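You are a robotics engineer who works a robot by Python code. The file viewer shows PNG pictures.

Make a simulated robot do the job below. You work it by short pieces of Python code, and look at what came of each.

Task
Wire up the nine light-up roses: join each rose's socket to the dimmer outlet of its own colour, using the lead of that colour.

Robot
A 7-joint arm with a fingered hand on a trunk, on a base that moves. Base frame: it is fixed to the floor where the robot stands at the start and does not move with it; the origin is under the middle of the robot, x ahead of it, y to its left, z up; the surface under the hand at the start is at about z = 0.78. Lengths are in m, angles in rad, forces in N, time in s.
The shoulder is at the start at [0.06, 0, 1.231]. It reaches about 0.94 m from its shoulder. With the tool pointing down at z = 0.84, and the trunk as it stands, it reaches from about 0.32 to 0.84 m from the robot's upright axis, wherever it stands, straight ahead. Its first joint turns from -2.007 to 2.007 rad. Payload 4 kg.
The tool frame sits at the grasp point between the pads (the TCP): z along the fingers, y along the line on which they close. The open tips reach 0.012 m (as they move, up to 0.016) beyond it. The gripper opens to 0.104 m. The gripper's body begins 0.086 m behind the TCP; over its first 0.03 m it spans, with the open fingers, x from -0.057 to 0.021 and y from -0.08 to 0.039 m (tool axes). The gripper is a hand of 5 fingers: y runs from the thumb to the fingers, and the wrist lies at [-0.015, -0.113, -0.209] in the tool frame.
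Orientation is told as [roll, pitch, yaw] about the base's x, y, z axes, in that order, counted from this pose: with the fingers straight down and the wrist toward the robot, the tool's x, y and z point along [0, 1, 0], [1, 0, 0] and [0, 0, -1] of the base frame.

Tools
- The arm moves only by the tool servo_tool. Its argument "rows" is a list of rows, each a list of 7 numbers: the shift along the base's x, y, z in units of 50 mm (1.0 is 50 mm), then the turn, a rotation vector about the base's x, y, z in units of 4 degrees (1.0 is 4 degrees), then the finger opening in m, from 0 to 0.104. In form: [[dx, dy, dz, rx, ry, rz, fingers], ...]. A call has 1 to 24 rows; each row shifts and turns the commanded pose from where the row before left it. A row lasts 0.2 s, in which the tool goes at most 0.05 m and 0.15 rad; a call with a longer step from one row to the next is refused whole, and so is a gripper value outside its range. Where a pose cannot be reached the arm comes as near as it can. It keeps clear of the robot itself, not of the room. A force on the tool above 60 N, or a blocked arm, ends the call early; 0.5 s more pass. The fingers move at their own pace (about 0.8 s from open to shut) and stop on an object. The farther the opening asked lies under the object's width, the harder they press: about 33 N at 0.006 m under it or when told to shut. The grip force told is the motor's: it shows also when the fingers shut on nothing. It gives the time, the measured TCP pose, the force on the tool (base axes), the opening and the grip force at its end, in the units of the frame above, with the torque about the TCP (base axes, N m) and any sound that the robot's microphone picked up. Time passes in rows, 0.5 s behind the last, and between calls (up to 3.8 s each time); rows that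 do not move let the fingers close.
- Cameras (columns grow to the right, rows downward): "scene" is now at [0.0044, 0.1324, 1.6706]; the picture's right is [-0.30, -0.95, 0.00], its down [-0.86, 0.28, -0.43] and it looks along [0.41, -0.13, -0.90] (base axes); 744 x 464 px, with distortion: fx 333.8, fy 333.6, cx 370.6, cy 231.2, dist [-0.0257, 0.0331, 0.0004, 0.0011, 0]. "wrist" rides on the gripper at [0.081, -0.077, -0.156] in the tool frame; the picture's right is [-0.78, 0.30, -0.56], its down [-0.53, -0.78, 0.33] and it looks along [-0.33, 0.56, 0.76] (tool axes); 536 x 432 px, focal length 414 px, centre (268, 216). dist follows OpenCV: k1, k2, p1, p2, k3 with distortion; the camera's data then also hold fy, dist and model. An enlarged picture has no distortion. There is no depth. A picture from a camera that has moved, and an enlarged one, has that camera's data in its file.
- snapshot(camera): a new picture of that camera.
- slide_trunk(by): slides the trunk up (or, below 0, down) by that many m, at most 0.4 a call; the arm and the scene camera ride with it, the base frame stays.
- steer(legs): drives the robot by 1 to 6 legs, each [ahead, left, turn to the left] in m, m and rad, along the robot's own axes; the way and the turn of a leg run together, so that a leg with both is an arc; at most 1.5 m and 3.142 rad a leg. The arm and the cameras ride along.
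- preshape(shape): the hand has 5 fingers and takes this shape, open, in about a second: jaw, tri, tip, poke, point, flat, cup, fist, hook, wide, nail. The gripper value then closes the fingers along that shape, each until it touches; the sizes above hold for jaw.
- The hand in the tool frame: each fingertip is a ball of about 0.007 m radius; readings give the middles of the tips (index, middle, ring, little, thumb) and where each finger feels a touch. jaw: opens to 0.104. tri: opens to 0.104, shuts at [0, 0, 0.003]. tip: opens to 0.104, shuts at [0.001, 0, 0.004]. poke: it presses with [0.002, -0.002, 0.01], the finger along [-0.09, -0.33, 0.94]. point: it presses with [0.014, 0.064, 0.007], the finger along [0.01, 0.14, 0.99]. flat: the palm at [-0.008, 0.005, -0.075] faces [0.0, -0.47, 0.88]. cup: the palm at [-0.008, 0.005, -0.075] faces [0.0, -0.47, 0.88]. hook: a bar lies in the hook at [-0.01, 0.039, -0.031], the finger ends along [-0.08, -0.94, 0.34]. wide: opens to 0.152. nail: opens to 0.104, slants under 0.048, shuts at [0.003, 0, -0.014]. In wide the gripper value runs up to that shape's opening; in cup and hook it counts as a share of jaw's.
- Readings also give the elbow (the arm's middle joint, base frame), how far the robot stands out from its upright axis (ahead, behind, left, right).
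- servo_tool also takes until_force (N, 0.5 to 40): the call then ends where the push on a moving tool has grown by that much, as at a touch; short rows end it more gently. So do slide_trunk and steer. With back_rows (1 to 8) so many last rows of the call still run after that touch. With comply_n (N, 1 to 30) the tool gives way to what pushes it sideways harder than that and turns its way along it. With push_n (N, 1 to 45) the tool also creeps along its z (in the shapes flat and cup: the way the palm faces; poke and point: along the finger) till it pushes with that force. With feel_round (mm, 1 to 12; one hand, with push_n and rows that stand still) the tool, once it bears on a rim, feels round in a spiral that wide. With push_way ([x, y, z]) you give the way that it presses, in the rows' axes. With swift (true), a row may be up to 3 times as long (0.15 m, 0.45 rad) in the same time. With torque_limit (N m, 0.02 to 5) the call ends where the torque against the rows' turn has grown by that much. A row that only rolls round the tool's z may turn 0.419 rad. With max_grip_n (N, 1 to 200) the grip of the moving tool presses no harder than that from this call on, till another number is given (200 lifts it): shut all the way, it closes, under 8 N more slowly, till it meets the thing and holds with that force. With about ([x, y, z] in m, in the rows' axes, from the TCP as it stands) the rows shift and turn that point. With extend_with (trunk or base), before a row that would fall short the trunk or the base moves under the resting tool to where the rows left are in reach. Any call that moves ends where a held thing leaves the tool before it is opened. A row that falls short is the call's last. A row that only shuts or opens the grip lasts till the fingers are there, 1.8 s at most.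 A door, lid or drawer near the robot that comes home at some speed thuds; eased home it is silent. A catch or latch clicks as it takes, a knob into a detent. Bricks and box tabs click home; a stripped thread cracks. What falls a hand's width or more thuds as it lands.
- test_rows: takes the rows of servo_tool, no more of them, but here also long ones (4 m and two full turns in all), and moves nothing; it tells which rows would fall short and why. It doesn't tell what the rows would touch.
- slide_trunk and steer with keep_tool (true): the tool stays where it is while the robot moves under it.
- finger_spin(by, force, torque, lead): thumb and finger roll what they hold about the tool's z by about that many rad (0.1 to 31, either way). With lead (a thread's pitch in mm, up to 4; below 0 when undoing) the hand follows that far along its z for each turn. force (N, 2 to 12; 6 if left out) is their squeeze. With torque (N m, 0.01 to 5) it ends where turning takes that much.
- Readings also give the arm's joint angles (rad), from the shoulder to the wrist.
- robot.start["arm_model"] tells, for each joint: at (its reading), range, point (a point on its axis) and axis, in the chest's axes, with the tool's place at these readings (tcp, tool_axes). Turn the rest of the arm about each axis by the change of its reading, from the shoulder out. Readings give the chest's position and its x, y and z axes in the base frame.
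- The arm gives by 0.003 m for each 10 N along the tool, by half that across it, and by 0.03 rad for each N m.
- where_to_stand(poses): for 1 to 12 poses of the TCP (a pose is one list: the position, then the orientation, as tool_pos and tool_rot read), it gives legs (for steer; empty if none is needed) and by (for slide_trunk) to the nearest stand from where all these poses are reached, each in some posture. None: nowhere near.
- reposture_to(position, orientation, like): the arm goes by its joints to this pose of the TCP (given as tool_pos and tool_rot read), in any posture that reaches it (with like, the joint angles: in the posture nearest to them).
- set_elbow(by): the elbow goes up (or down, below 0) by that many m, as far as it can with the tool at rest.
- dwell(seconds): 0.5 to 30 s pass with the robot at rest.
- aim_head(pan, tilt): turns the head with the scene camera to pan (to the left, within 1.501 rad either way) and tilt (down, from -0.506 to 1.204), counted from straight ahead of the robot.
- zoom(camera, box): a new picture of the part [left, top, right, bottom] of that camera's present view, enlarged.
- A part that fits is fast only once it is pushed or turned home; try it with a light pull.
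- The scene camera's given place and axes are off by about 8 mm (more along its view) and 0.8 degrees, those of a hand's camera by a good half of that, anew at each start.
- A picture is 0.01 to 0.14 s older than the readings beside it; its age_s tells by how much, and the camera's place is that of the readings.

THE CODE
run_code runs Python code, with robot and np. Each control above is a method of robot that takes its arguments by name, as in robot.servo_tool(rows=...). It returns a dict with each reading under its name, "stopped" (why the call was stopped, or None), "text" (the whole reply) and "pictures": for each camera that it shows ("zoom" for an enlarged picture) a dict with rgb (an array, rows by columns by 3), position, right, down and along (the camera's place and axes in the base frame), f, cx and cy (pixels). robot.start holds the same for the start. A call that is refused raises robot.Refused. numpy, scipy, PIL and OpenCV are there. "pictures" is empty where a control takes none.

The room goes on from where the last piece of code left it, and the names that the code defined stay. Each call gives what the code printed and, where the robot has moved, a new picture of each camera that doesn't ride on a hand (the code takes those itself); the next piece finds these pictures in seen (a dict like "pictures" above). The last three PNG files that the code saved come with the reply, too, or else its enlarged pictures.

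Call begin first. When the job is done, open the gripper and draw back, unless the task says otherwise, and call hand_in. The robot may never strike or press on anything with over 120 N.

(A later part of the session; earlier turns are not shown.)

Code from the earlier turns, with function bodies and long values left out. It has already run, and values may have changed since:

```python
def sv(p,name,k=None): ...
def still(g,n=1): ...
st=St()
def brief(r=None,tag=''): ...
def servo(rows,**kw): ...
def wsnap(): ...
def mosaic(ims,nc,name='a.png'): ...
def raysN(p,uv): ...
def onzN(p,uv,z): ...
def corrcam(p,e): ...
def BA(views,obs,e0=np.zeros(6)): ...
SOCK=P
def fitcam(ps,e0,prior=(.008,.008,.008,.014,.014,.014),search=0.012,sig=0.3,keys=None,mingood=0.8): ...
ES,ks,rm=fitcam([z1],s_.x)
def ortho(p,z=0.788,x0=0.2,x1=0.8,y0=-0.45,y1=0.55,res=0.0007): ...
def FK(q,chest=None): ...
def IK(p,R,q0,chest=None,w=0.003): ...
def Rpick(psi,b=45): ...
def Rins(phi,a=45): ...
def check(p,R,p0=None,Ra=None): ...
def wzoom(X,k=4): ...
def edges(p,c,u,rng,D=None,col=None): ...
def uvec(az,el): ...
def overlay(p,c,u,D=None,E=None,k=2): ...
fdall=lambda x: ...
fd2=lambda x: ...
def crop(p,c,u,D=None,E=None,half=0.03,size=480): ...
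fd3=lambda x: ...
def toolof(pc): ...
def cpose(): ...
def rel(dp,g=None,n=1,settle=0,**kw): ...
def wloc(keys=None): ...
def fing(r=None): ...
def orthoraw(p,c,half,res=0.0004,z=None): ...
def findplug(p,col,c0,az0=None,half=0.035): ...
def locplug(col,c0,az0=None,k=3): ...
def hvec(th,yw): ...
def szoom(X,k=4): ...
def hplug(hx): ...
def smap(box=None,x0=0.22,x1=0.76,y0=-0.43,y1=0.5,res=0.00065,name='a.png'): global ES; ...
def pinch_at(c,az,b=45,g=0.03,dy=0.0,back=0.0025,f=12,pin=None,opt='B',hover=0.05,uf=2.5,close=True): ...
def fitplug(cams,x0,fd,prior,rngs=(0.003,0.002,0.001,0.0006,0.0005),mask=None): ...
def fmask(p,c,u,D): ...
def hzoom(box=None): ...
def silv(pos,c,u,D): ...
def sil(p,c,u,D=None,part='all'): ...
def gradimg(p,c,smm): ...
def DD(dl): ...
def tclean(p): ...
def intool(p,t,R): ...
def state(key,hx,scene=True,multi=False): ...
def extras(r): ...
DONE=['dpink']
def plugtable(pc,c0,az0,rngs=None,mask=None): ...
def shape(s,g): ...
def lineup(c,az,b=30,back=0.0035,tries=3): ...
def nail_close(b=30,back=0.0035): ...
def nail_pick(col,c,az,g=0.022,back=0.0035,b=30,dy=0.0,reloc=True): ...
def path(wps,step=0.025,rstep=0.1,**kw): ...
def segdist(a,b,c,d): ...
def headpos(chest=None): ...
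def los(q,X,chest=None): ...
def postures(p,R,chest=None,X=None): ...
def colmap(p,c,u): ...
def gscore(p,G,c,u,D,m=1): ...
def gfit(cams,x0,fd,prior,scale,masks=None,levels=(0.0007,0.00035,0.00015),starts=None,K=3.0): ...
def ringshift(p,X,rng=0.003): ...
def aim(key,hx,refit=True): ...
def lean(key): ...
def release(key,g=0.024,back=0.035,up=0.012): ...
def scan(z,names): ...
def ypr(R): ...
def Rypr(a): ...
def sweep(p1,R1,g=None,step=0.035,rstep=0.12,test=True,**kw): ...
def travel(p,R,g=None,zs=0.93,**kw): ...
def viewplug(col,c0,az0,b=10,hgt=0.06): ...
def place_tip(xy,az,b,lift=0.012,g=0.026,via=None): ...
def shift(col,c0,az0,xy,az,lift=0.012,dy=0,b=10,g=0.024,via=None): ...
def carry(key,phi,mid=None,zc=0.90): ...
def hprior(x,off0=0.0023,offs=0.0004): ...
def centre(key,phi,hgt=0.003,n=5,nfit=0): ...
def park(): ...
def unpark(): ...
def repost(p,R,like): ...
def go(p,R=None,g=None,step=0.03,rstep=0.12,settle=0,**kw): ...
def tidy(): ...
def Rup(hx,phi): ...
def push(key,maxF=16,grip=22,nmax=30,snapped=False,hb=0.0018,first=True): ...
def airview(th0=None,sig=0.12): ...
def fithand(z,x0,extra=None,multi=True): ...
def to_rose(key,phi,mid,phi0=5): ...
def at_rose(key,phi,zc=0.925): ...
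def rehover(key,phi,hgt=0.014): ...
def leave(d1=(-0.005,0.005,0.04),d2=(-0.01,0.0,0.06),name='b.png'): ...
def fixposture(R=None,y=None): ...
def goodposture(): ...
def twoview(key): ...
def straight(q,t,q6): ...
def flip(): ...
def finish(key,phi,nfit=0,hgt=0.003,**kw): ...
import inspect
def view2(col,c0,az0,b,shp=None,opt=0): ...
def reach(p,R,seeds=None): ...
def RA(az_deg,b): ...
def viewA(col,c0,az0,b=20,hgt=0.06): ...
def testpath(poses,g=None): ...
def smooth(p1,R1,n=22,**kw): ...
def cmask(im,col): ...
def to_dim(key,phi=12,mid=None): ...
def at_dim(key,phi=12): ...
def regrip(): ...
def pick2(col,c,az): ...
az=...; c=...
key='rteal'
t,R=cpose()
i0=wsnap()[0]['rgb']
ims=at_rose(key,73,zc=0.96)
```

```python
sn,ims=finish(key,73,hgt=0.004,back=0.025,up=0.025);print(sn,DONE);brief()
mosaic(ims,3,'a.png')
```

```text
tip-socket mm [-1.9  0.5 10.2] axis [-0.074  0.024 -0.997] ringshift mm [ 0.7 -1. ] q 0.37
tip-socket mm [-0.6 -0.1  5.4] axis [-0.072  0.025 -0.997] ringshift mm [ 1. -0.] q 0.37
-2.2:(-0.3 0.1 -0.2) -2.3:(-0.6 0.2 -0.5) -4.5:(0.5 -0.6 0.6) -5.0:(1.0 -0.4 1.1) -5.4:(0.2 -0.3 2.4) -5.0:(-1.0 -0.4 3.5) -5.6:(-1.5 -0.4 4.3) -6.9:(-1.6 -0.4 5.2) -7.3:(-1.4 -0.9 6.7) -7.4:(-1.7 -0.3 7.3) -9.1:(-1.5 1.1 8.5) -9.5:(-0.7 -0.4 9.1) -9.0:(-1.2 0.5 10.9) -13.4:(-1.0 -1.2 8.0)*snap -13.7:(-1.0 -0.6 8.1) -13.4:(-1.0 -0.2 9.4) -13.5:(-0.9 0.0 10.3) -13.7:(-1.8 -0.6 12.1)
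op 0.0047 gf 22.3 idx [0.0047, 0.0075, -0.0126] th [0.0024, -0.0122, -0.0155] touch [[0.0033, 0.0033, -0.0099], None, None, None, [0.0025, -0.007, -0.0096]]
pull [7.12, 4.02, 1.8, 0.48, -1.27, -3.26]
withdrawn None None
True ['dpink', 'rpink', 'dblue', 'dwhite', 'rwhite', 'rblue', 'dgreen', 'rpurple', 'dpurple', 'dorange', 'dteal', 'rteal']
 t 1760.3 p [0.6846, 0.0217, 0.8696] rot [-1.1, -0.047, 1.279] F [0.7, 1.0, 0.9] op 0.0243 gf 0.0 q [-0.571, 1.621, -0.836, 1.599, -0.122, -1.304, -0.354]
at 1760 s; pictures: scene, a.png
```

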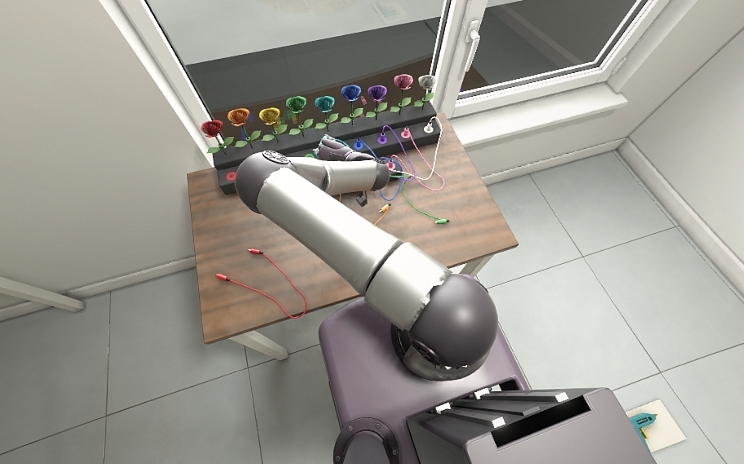

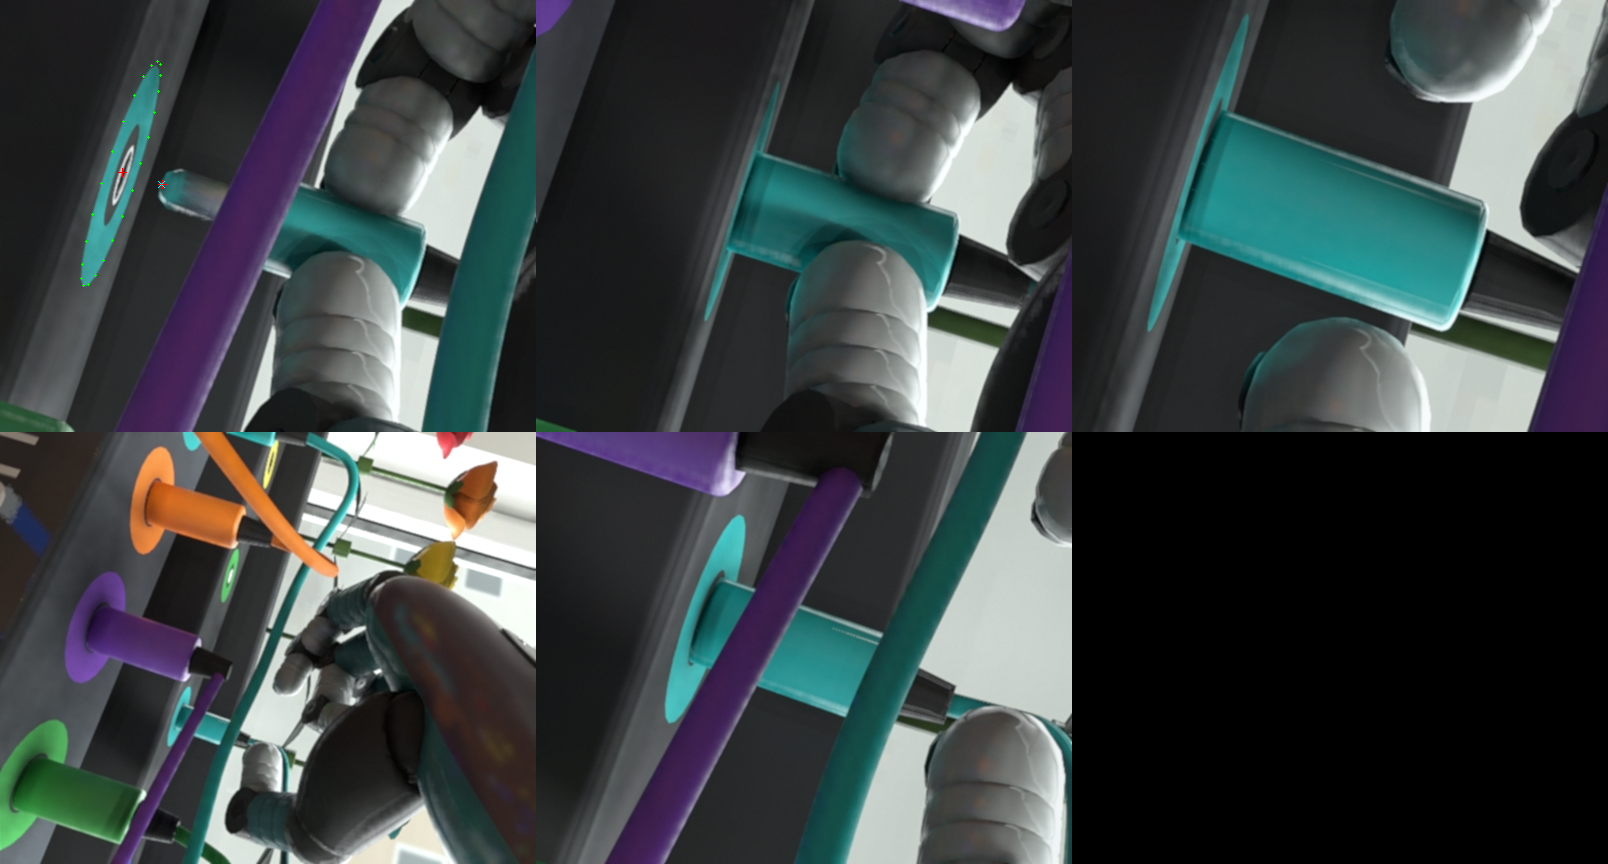

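```python
if leave(d1=(-0.02,0.008,0.02),d2=(-0.02,0.005,0.08)): 
    sweep([0.5,0.05,1.02],Rins(20,30));goodposture()
    park(); smap();brief()
```

```text
None None
None None
 t 1775.0 p [0.2161, -0.4494, 0.9989] rot [0.005, 0.001, -0.694] F [0.28, -0.06, -0.09] op 0.0243 gf 0.0 q [1.264, 0.663, -0.188, 1.948, -1.567, -0.508, 1.021]
at 1775 s; pictures: scene, b.png, a.png
```

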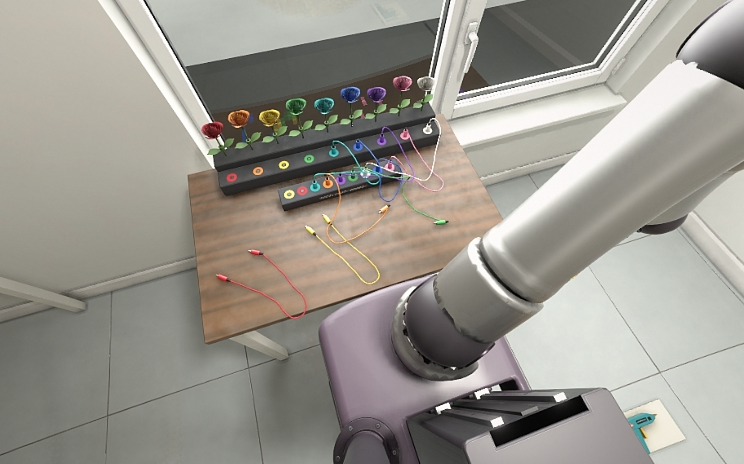

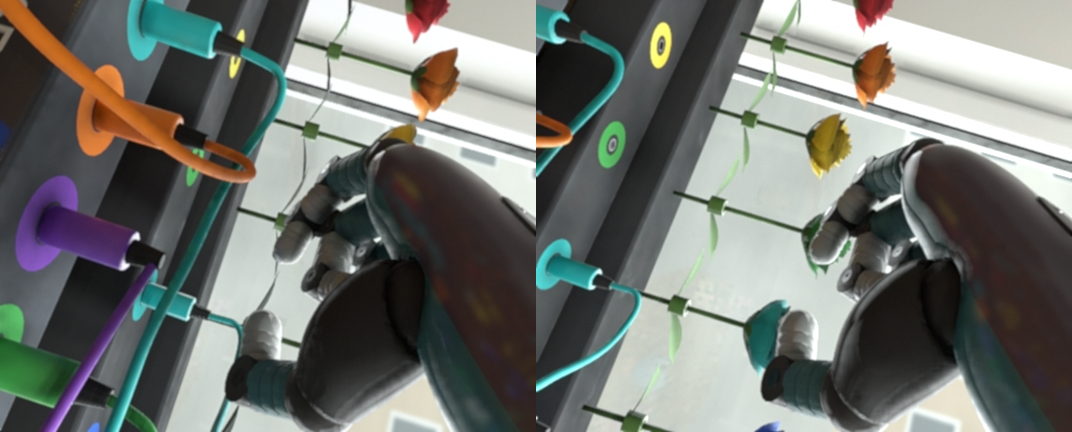

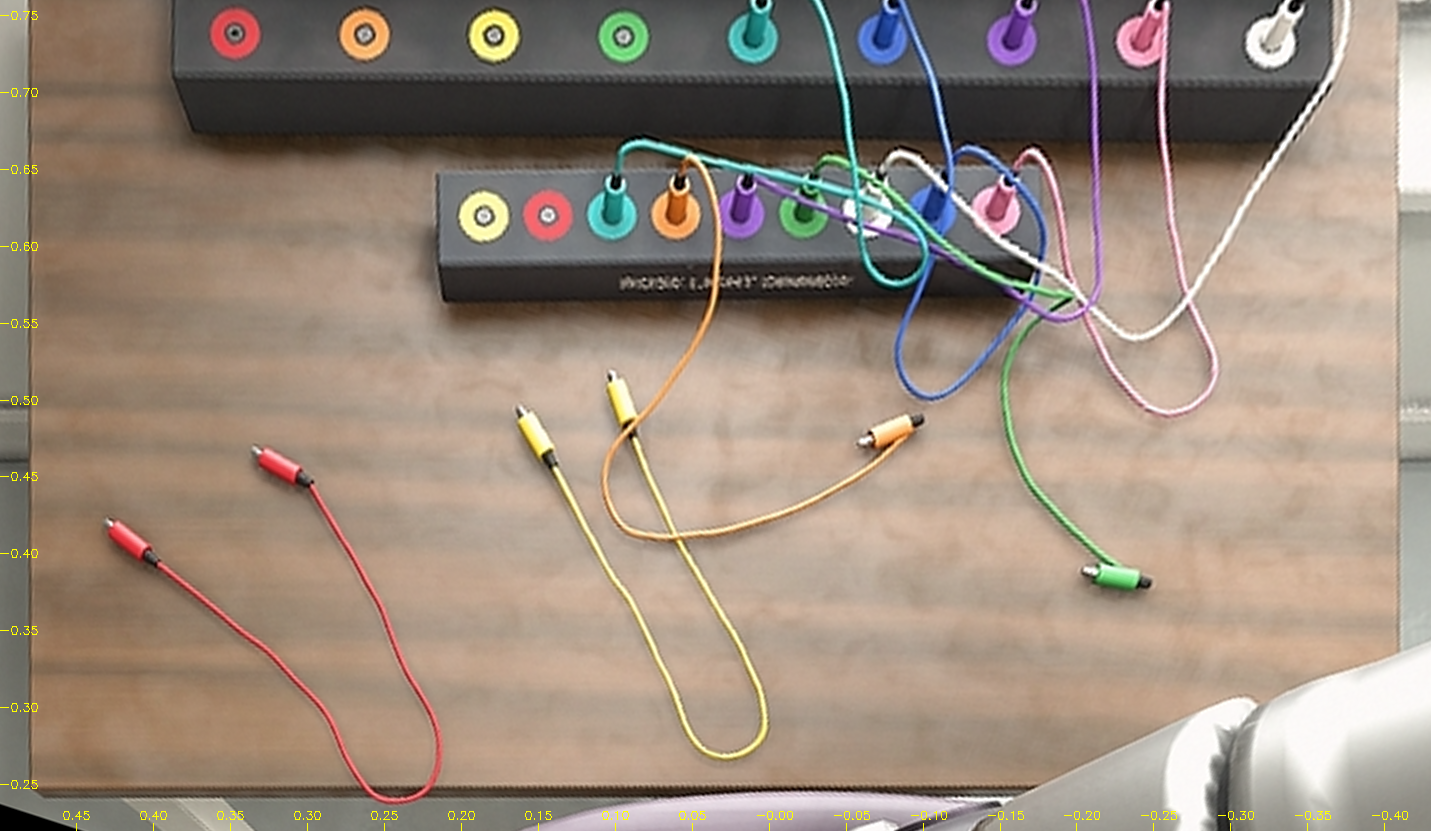

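```python
unpark();goodposture()
c,az,im=view2('green',[0.385,-0.225],82,10,'tip')
if c is not None and st.r['joint angles'][5]<0:
    ok=pinch_at(c,az,b=10,g=0.028,dy=-0.002,hover=0.03,f=7,back=-0.002)
    i1=hzoom()['rgb']
    if ok and st.r.get('touch'):
        ok=place_tip([0.372,-0.24],np.radians(122),10,lift=0.012)
        c,az,im2=view2('green',[0.372,-0.24],122,30,'nail')
        mosaic([im,i1,im2,wsnap()[0]['rgb']],2,'a.png')
    else: mosaic([im,i1,wsnap()[0]['rgb']],3,'a.png')
```

```text
plug green [ 0.3837 -0.2247  0.7876] az 79.6 inl 52.6 seed [ 0.3856 -0.225 ] 74.2 area 345 rings 0
 t 1783.0 p [0.3669, -0.2422, 0.8467] rot [0.176, 0.004, -0.142] F [-0.78, 0.59, 0.28] op 0.0372 gf 0.1 q [0.885, 1.072, -0.093, 1.995, -1.143, -0.7, 0.454] 
down at [-1.664  -1.1691  2.7343] []
op 0.0279 gf 0.0 idx [-0.0003, 0.021, 0.0045] th [0.0003, -0.0225, 0.0029] touch None
op 0.0052 gf 7.5 idx [0.001, 0.0085, 0.0044] th [0.0, -0.0117, 0.0025] touch [[0.0008, 0.0046, 0.0052], None, None, None, [0.0001, -0.0063, 0.0044]]
op 0.0051 gf 7.3 idx [0.001, 0.0085, 0.0044] th [0.0, -0.0117, 0.0025] touch [[0.0013, 0.0048, 0.0057], None, None, None, [0.0008, -0.0069, 0.0048]]
plug green [ 0.3736 -0.2423  0.7876] az 125.4 inl 61.6 seed [ 0.3738 -0.2418] 124.8 area 363 rings 0
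elbow up [0.773, 1.321, -0.337, 1.358, -2.082, -1.304, 1.079] -> [0.852, 1.3, -0.218, 1.356, -2.192, -1.237, 1.122]
 t 1804.0 p [0.3671, -0.2656, 0.8474] rot [0.52, 0.004, 0.556] F [0.4, 0.5, 0.1] op 0.0411 gf 0.0 q [0.852, 1.3, -0.218, 1.356, -2.192, -1.237, 1.122]
at 1804 s; pictures: scene, a.png
```

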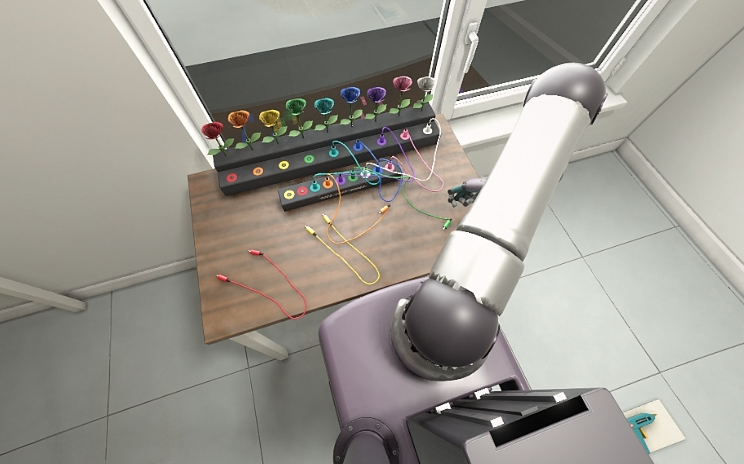

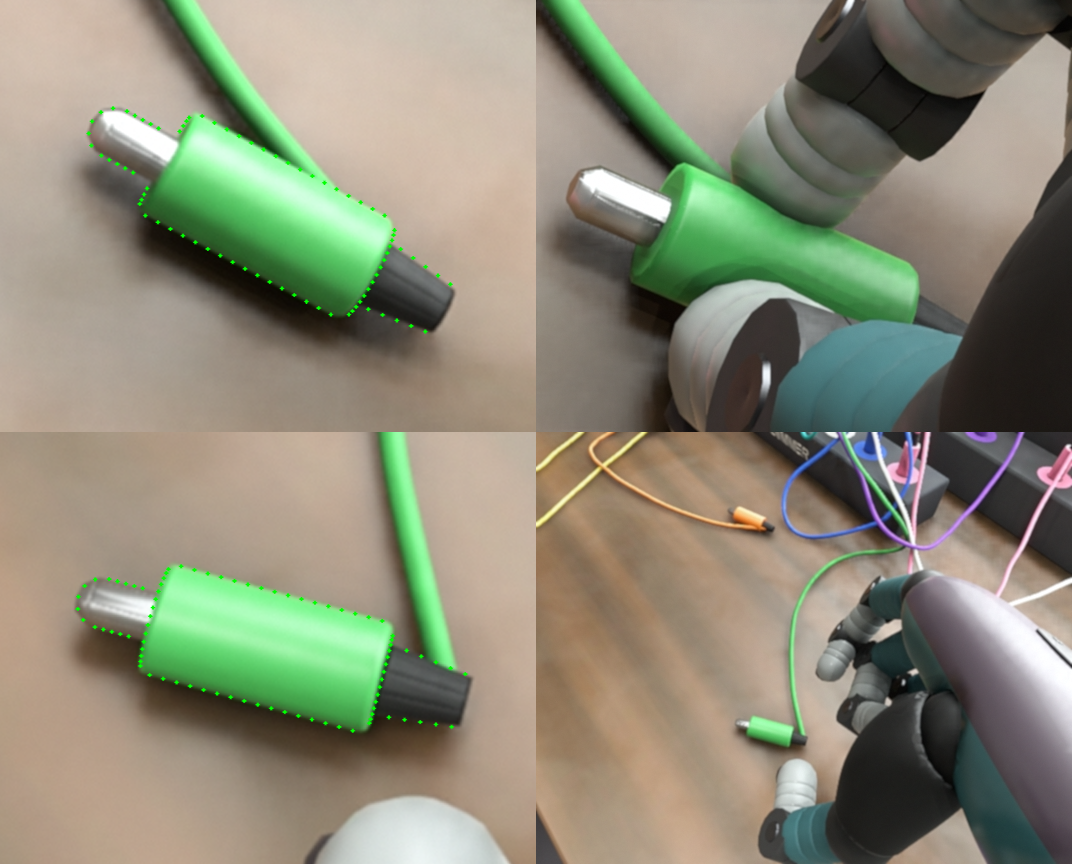

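```python
ok,ims=pick2('green',c,az)
mosaic(ims+[wsnap()[0]['rgb']],3,'a.png')
```

```text
down at [ 0.4022 -0.6671  1.4822] []
op 0.0216 gf 0.1 idx [0.0031, 0.018, -0.0143] th [0.003, -0.018, -0.0143] touch None
lineup: along 1.0 left -1.7 yaw -0.3 score 70.0
op 0.0065 gf 11.8 idx [0.0052, 0.0084, -0.014] th [0.0016, -0.012, -0.0157] touch [[0.005, 0.0049, -0.0114], None, None, None, [0.0032, -0.0071, -0.013]]
inhand c [  4.9  -1.  -11.5] th 28.5 yw -1.2 dl -0.03 tip [24.4 -1.5 -0.9] score 37.4 prior [ 0.2 -0.2 -0.2 -1.3 -0.2]
True
 t 1813.3 p [0.3738, -0.2423, 0.7984] rot [0.52, 0.001, 0.62] F [0.0, -0.1, 0.4] op 0.0065 gf 11.8 q [0.806, 1.419, -0.211, 1.299, -2.166, -1.201, 1.07]
at 1813 s; pictures: scene, a.png
```

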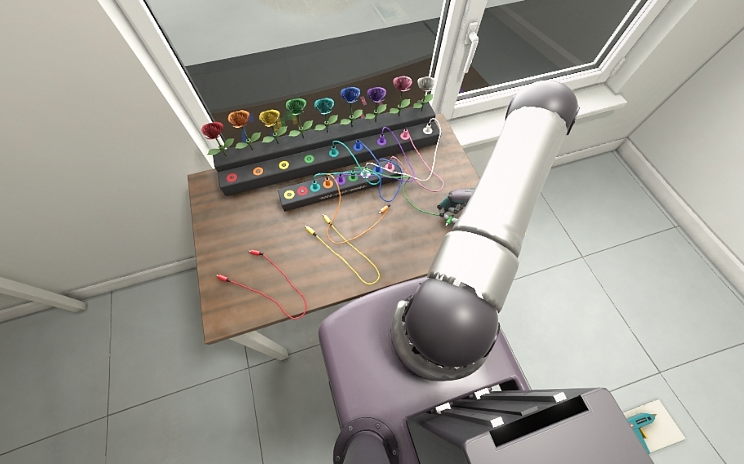

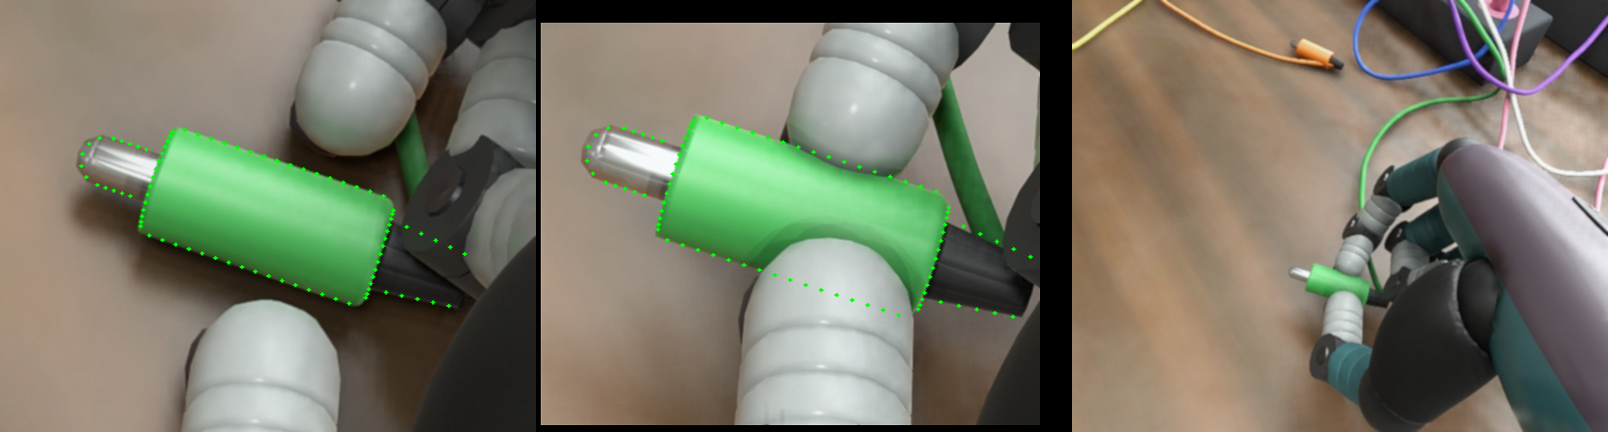

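```python
key='rgreen'
t,R=cpose();sweep([0.39,-0.23,0.90],R,step=0.02)
sweep([0.45,-0.10,0.98],Rins(10,10),step=0.02);brief();tidy()
i0=wsnap()[0]['rgb']
sweep([0.53,0.05,0.97],Rins(10,60),step=0.015,rstep=0.08);tidy();servo(still(0,2));fing();brief()
ims=airview()
mosaic([i0,wsnap()[0]['rgb']]+ims,2,'a.png');sv(szoom([0.58,-0.05,0.85],3),'b.png',1.5)
```

```text
t 1817.4 p [0.4497, -0.0993, 0.9821] rot [-0.173, 0.002, 0.177] F [0.2, -0.6, 0.1] op 0.0064 gf 11.3 q [0.215, 0.574, -0.143, 2.278, -0.607, -0.429, 0.099] 
elbow up [-1.532, 1.796, -1.276, 1.888, 1.035, 0.318, -0.305] -> [-1.428, 1.597, -1.068, 1.864, -0.14, 0.187, 0.745]
op 0.0057 gf 12.2 idx [0.0044, 0.0093, -0.014] th [0.001, -0.0117, -0.0158] touch [[0.0034, 0.0045, -0.0117], None, None, None, [0.0031, -0.0066, -0.0121]]
 t 1824.2 p [0.5297, 0.0487, 0.9677] rot [-1.053, -0.008, 0.172] F [-0.11, 0.09, -0.4] op 0.0057 gf 12.2 q [-1.426, 1.599, -1.068, 1.862, -0.14, 0.185, 0.745] 
inhand c [  4.2  -1.  -10.6] th 24.7 yw -1.8 dl -0.2 tip [24.3 -1.7 -1.4] score 41.8 prior [-0.6  2.4 -0.3 -0.5 -1.3]
rings 6 9
at 1824 s; pictures: scene, a.png, b.png
```

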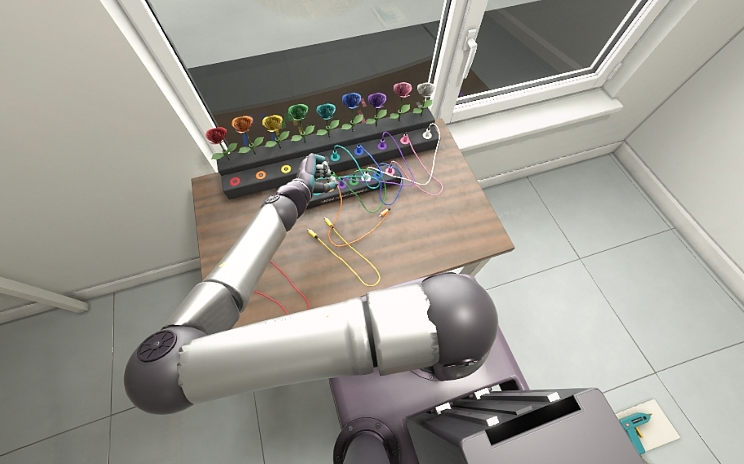

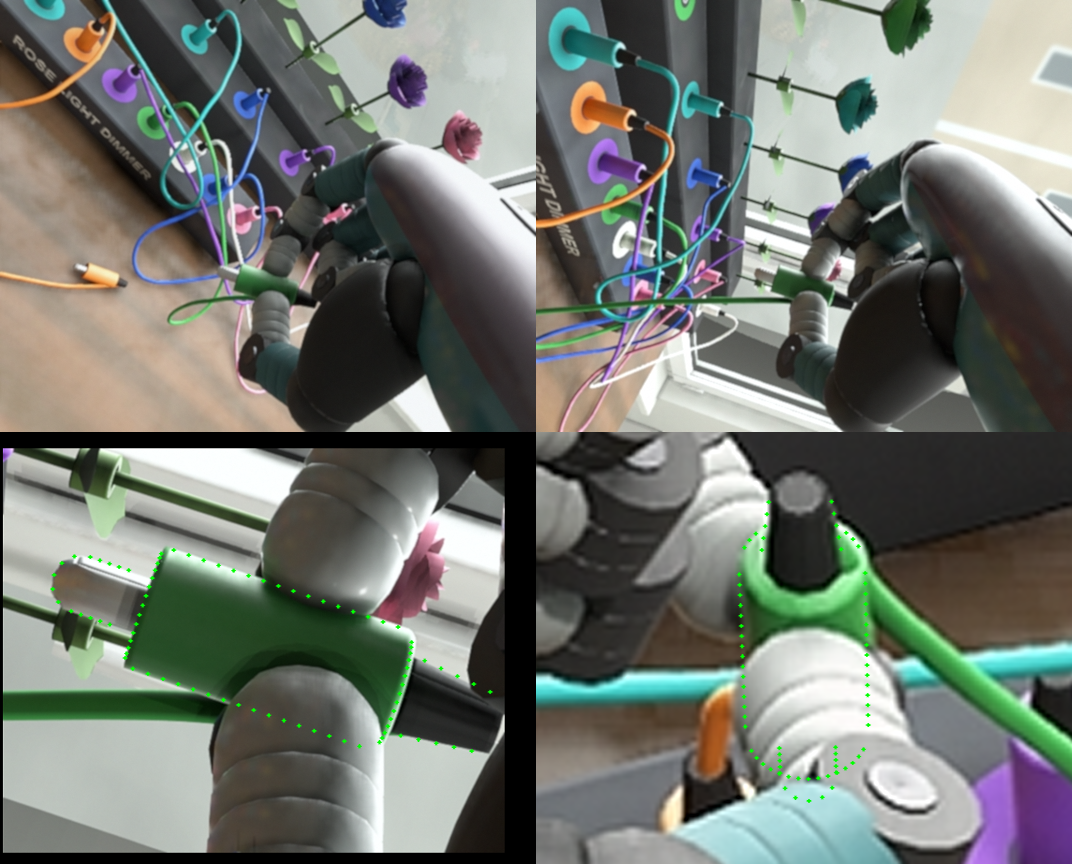

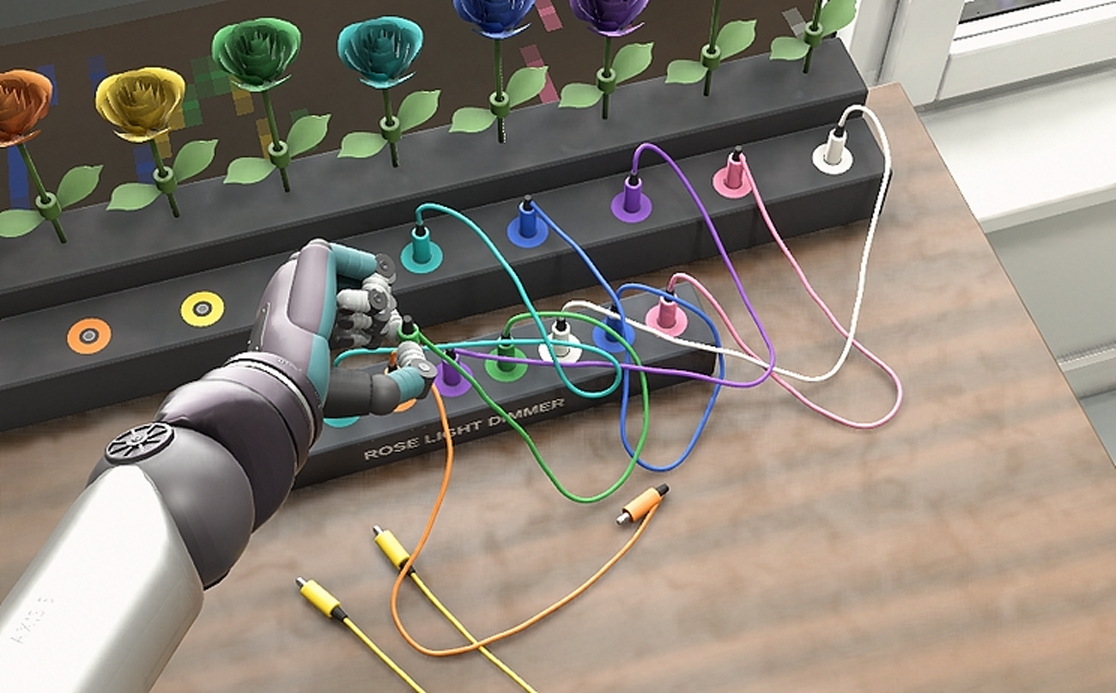

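```python
sweep([0.62,SOCK[key][1],0.96],Rins(45,60),step=0.02,rstep=0.08);brief();tidy()
if st.r['joint angles'][5]>0: print('flipped')
ims=at_rose(key,73,zc=0.96)
mosaic(ims,3,'a.png')
```

```text
t 1826.4 p [0.6207, 0.0946, 0.959] rot [-1.046, 0.007, 0.792] F [0.0, -0.3, 0.2] op 0.0055 gf 12.0 q [-1.351, 1.841, -1.258, 1.871, -0.106, -0.548, 0.628] 
op 0.0055 gf 11.2 idx [0.0044, 0.0093, -0.014] th [0.0016, -0.0112, -0.0154] touch [[0.0033, 0.0049, -0.0106], None, None, None, [0.002, -0.0069, -0.0118]]
 t 1835.2 p [0.7119, 0.0951, 0.863] rot [-1.102, -0.023, 1.269] F [0.34, 0.1, 0.04] op 0.0055 gf 11.2 q [-0.826, 1.857, -1.051, 1.45, 0.129, -1.068, -0.11] 
inhand c [  5.   -1.8 -11.1] th 23.8 yw -2.7 dl -0.12 tip [25.2 -2.8 -2.1] score 33.2 prior [-1.9  0.6 -0.5 -0.5 -0.8]
tip-socket mm [-1.1 -0.1 10.9] axis [-0.06  -0.007 -0.998] ringshift mm [-0.1  0.5] q 0.32
at 1835 s; pictures: scene, a.png
```

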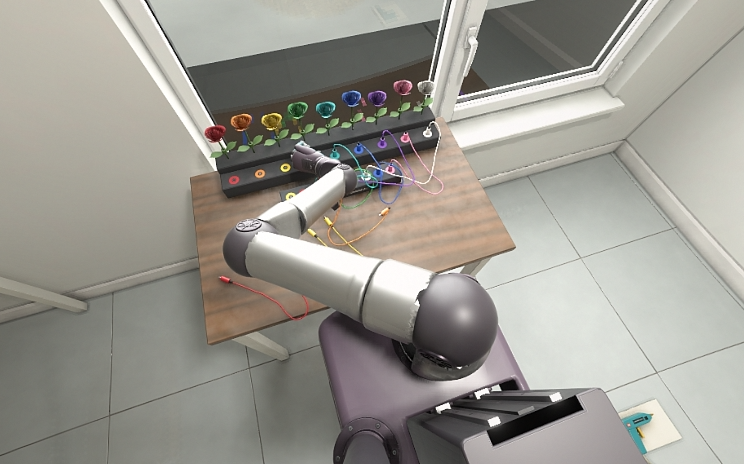

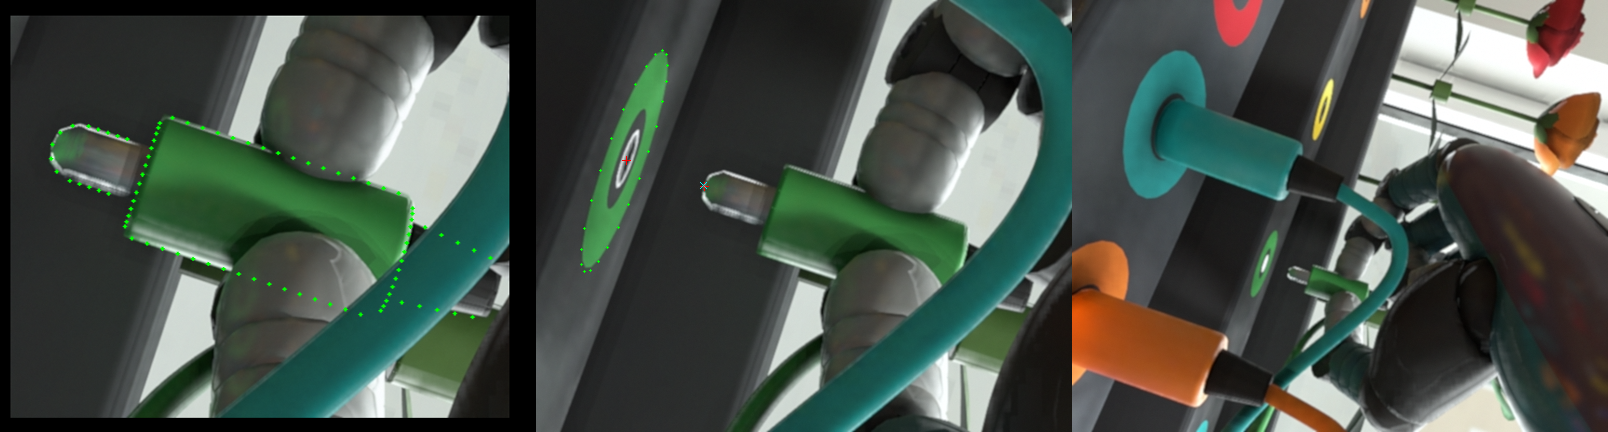

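```python
sn,ims=finish(key,73,hgt=0.004,back=0.025,up=0.025);print(sn,DONE);brief()
mosaic(ims,3,'a.png')
```

```text
tip-socket mm [-1.1 -0.1 10.9] axis [-0.06  -0.007 -0.998] ringshift mm [-0.1  0.5] q 0.32
tip-socket mm [1.3 0.3 4.6] axis [-0.052  0.019 -0.998] ringshift mm [-0.2  0.4] q 0.3
tip-socket mm [ 0.6 -1.   4.5] axis [-0.054  0.019 -0.998] ringshift mm [-0.4 -0.5] q 0.3
tip-socket mm [-1.8  0.5  3.7] axis [-0.051  0.018 -0.999] ringshift mm [ 0.6 -0.8] q 0.29
tip-socket mm [-1.3  0.2  3.8] axis [-0.051  0.018 -0.999] ringshift mm [ 0.8 -0.1] q 0.31
STOP stopped in row 2: the held thing left the tool; the commanded pose is now the measured one
-2.0:(-0.1 -0.3 -0.2) -1.9:(-0.2 0.6 0.6)
op 0.0003 gf 18.4 idx [0.004, 0.0033, -0.0154] th [0.0019, -0.0054, -0.0162] touch None
False ['dpink', 'rpink', 'dblue', 'dwhite', 'rwhite', 'rblue', 'dgreen', 'rpurple', 'dpurple', 'dorange', 'dteal', 'rteal']
 t 1840.8 p [0.7118, 0.0944, 0.854] rot [-1.1, -0.049, 1.277] F [0.3, 0.5, 0.6] op 0.0003 gf 18.4 q [-0.812, 1.859, -1.044, 1.445, 0.136, -1.096, -0.11] STOP stopped in row 2: the held thing left the tool; the commanded pose is now the measured one
at 1841 s; pictures: scene, a.png
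```

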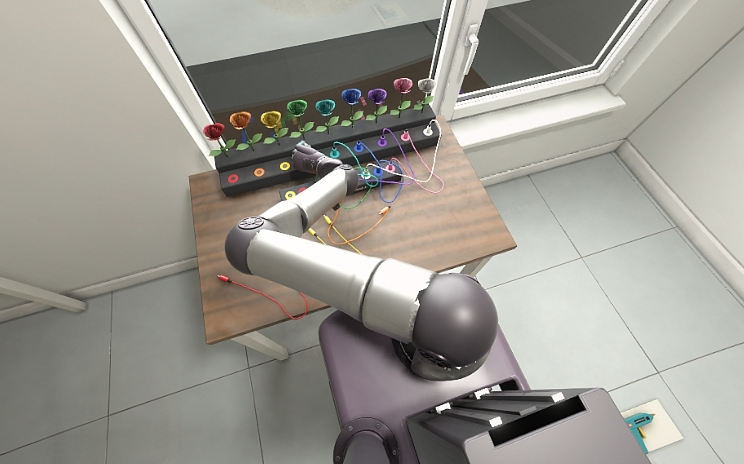

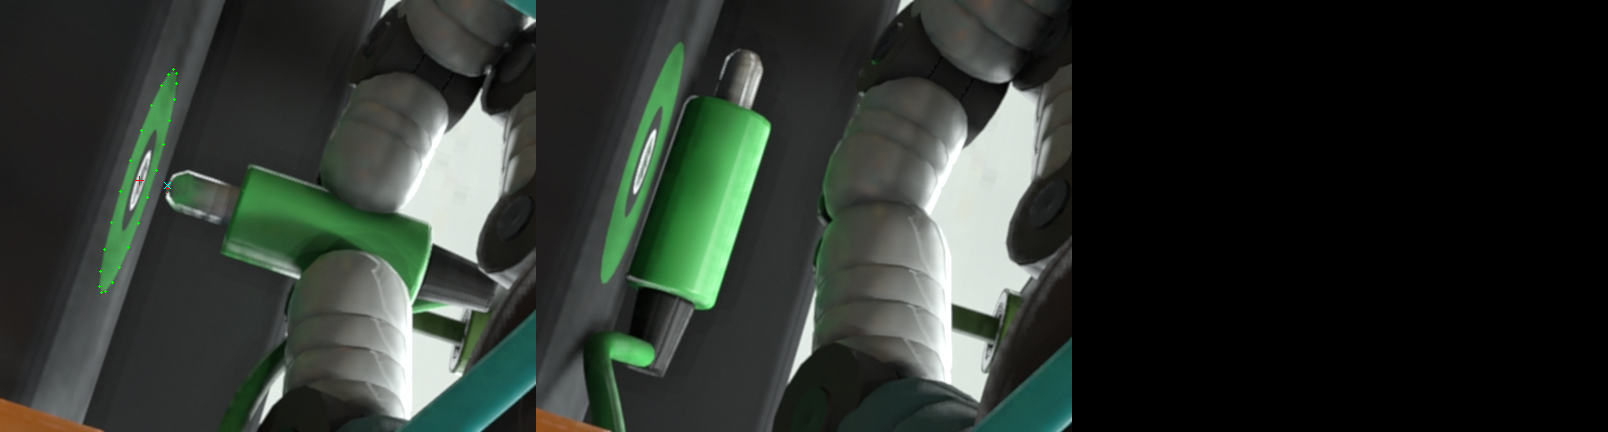

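```python
if leave(d1=(-0.015,0.005,0.03),d2=(-0.02,0.005,0.08)): 
    sweep([0.5,0.05,1.02],Rins(20,30),g=0.03);goodposture()
    park(); smap(x1=0.80);brief();sv(szoom([0.70,0.07,0.84],6),'c.png',1.8)
```

```text
None None
None None
 t 1857.2 p [0.2184, -0.4522, 0.9989] rot [0.005, 0.005, -0.695] F [0.35, -0.23, 0.15] op 0.03 gf 0.1 q [1.096, 0.698, -0.391, 1.937, -1.508, -0.613, 1.047]
at 1857 s; pictures: scene, b.png, a.png, c.png
```

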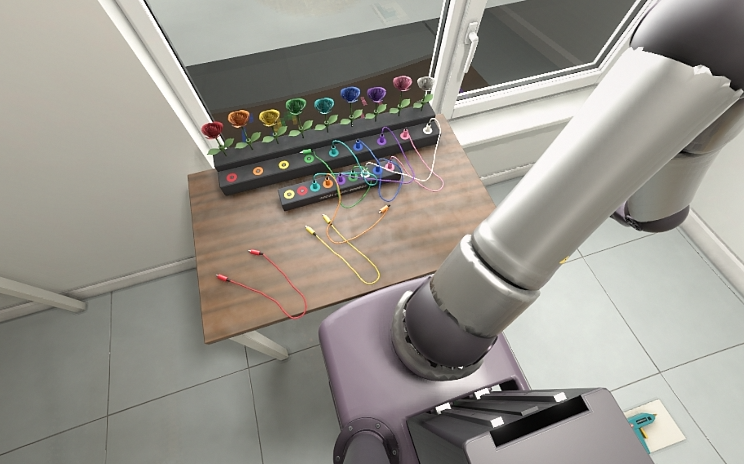

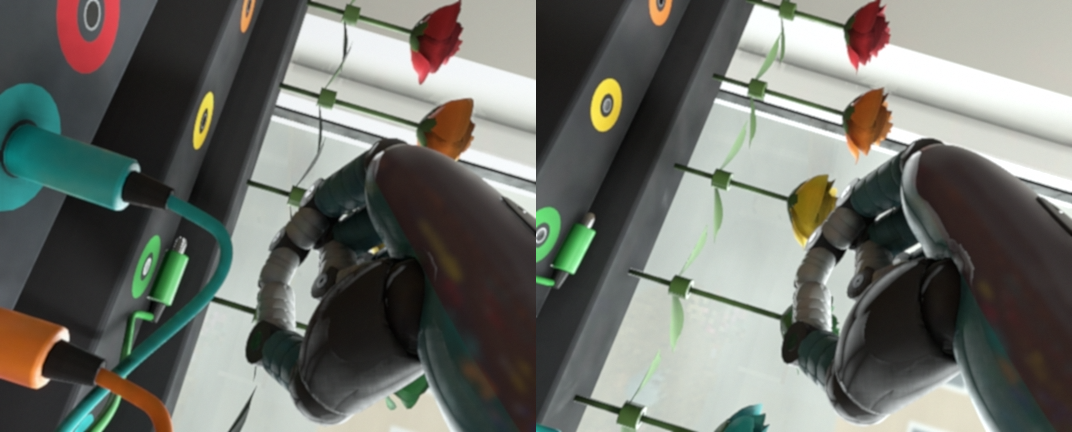

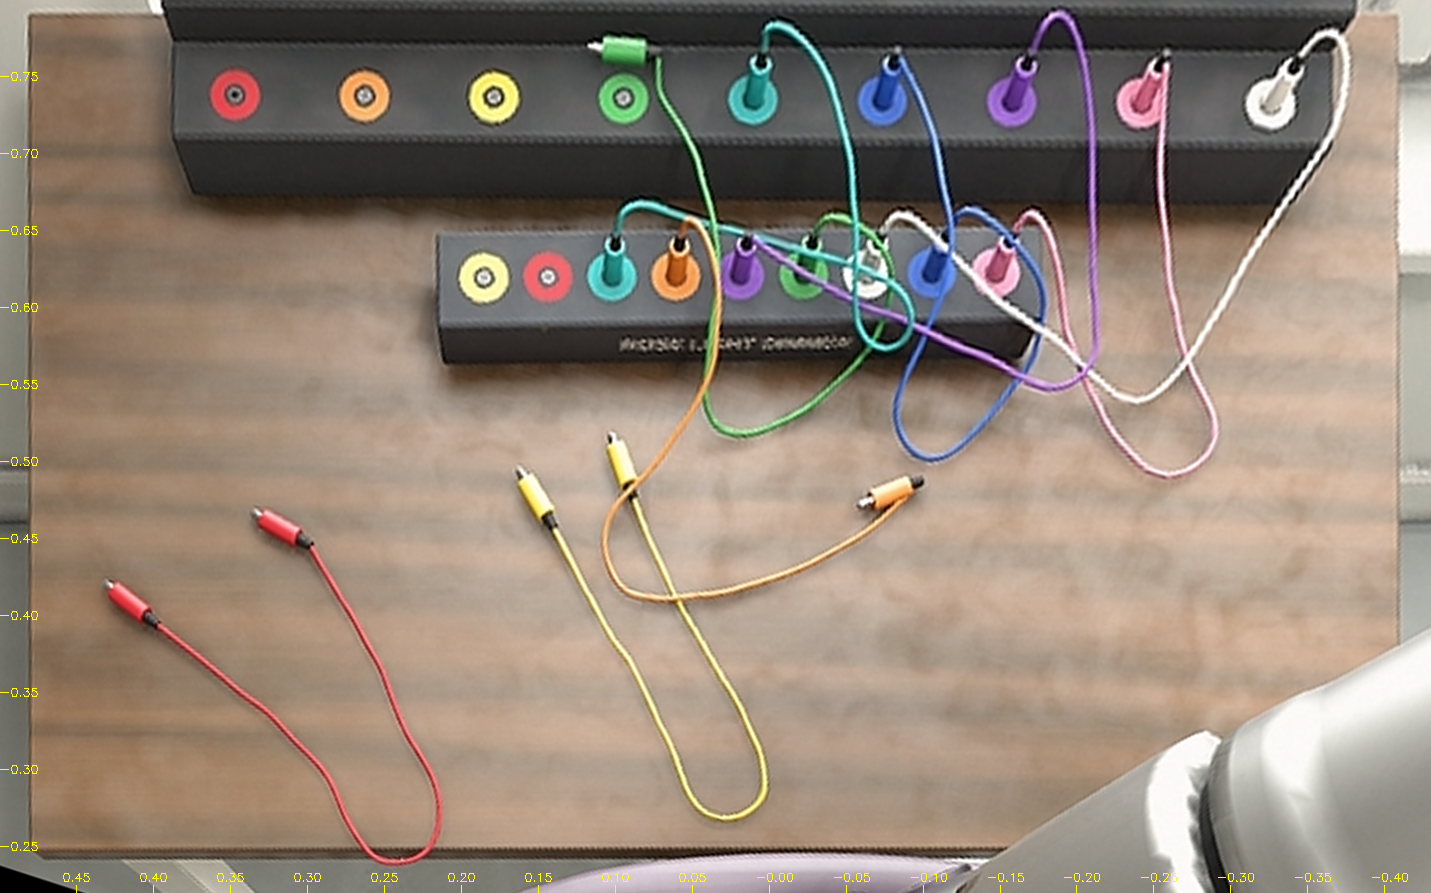

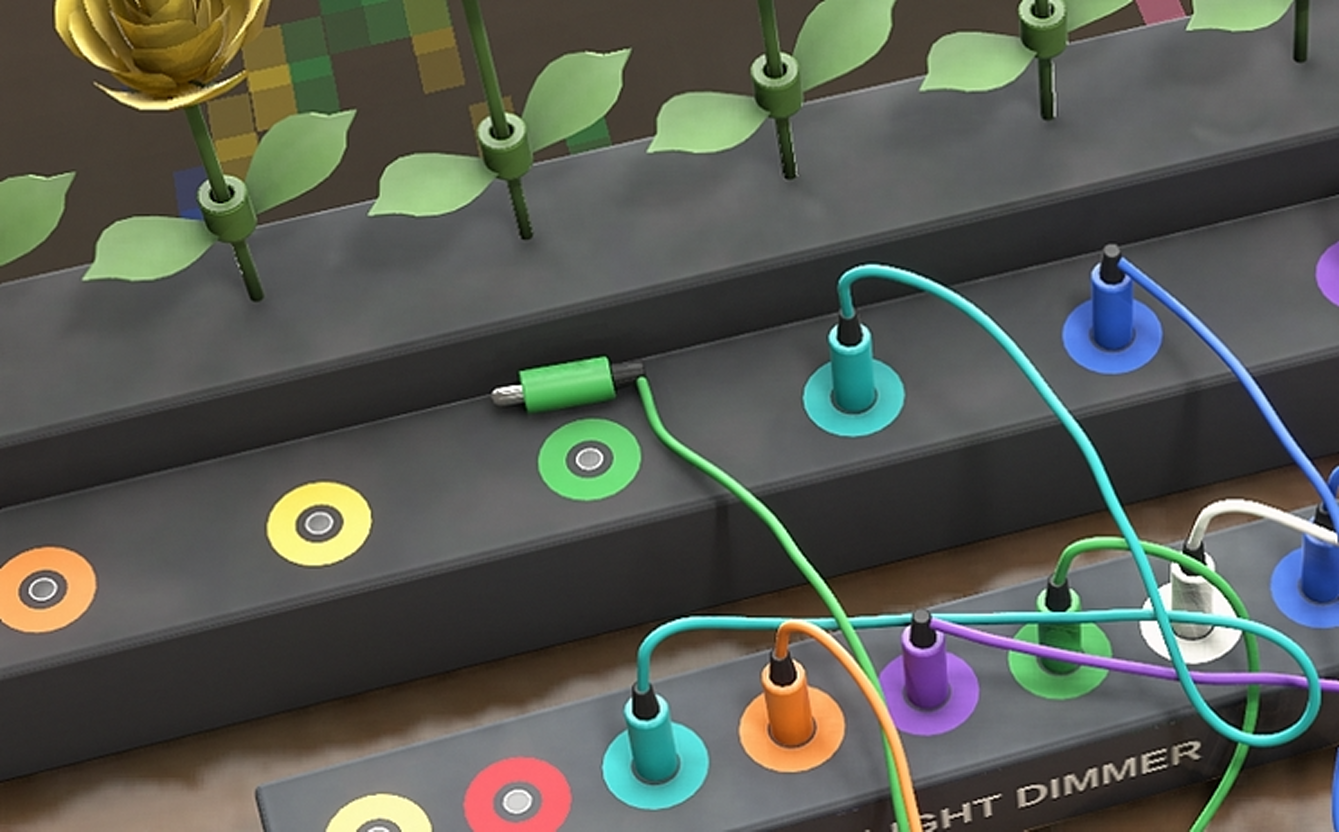

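```python
zs=szoom([0.69,0.06,0.84],6);zw=szoom([0.66,0.06,0.84],3)
es,ks2,rm2=fitcam([zs,zw],ES,search=0.006,prior=(.002,.002,.002,.002,.002,.002));print(ks2,rm2);SC=corrcam(zs,es)
unpark();shape('tip',0.03)
sweep([0.55,0.1,0.98],Rins(40,35));goodposture();tidy()
sweep([0.655,0.10,0.93],Rins(60,35),step=0.02);servo(still(0.03,2));brief()
p,e,ks,rm=wloc();print(ks,rm);WC=corrcam(wzoom([0.69,0.06,0.84],2.5),e)
sv(WC,'a.png',2);sv(p,'b.png',2)
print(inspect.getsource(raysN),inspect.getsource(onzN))
```

```text
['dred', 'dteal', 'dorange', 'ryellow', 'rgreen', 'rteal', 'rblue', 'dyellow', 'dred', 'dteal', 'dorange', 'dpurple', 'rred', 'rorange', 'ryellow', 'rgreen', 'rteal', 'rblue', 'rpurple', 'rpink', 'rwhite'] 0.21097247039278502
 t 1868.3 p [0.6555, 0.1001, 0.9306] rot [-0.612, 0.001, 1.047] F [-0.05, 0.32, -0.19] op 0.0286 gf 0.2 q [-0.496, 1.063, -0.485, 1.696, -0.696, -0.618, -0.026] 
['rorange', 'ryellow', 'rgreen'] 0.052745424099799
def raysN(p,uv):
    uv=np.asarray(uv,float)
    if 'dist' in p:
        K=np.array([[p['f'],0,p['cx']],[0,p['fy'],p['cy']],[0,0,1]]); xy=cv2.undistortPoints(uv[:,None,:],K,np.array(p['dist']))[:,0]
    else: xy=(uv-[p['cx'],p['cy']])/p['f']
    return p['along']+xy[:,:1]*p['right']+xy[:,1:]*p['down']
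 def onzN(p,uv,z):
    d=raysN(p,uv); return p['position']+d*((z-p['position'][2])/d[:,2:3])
at 1868 s; pictures: scene, a.png, b.png
```

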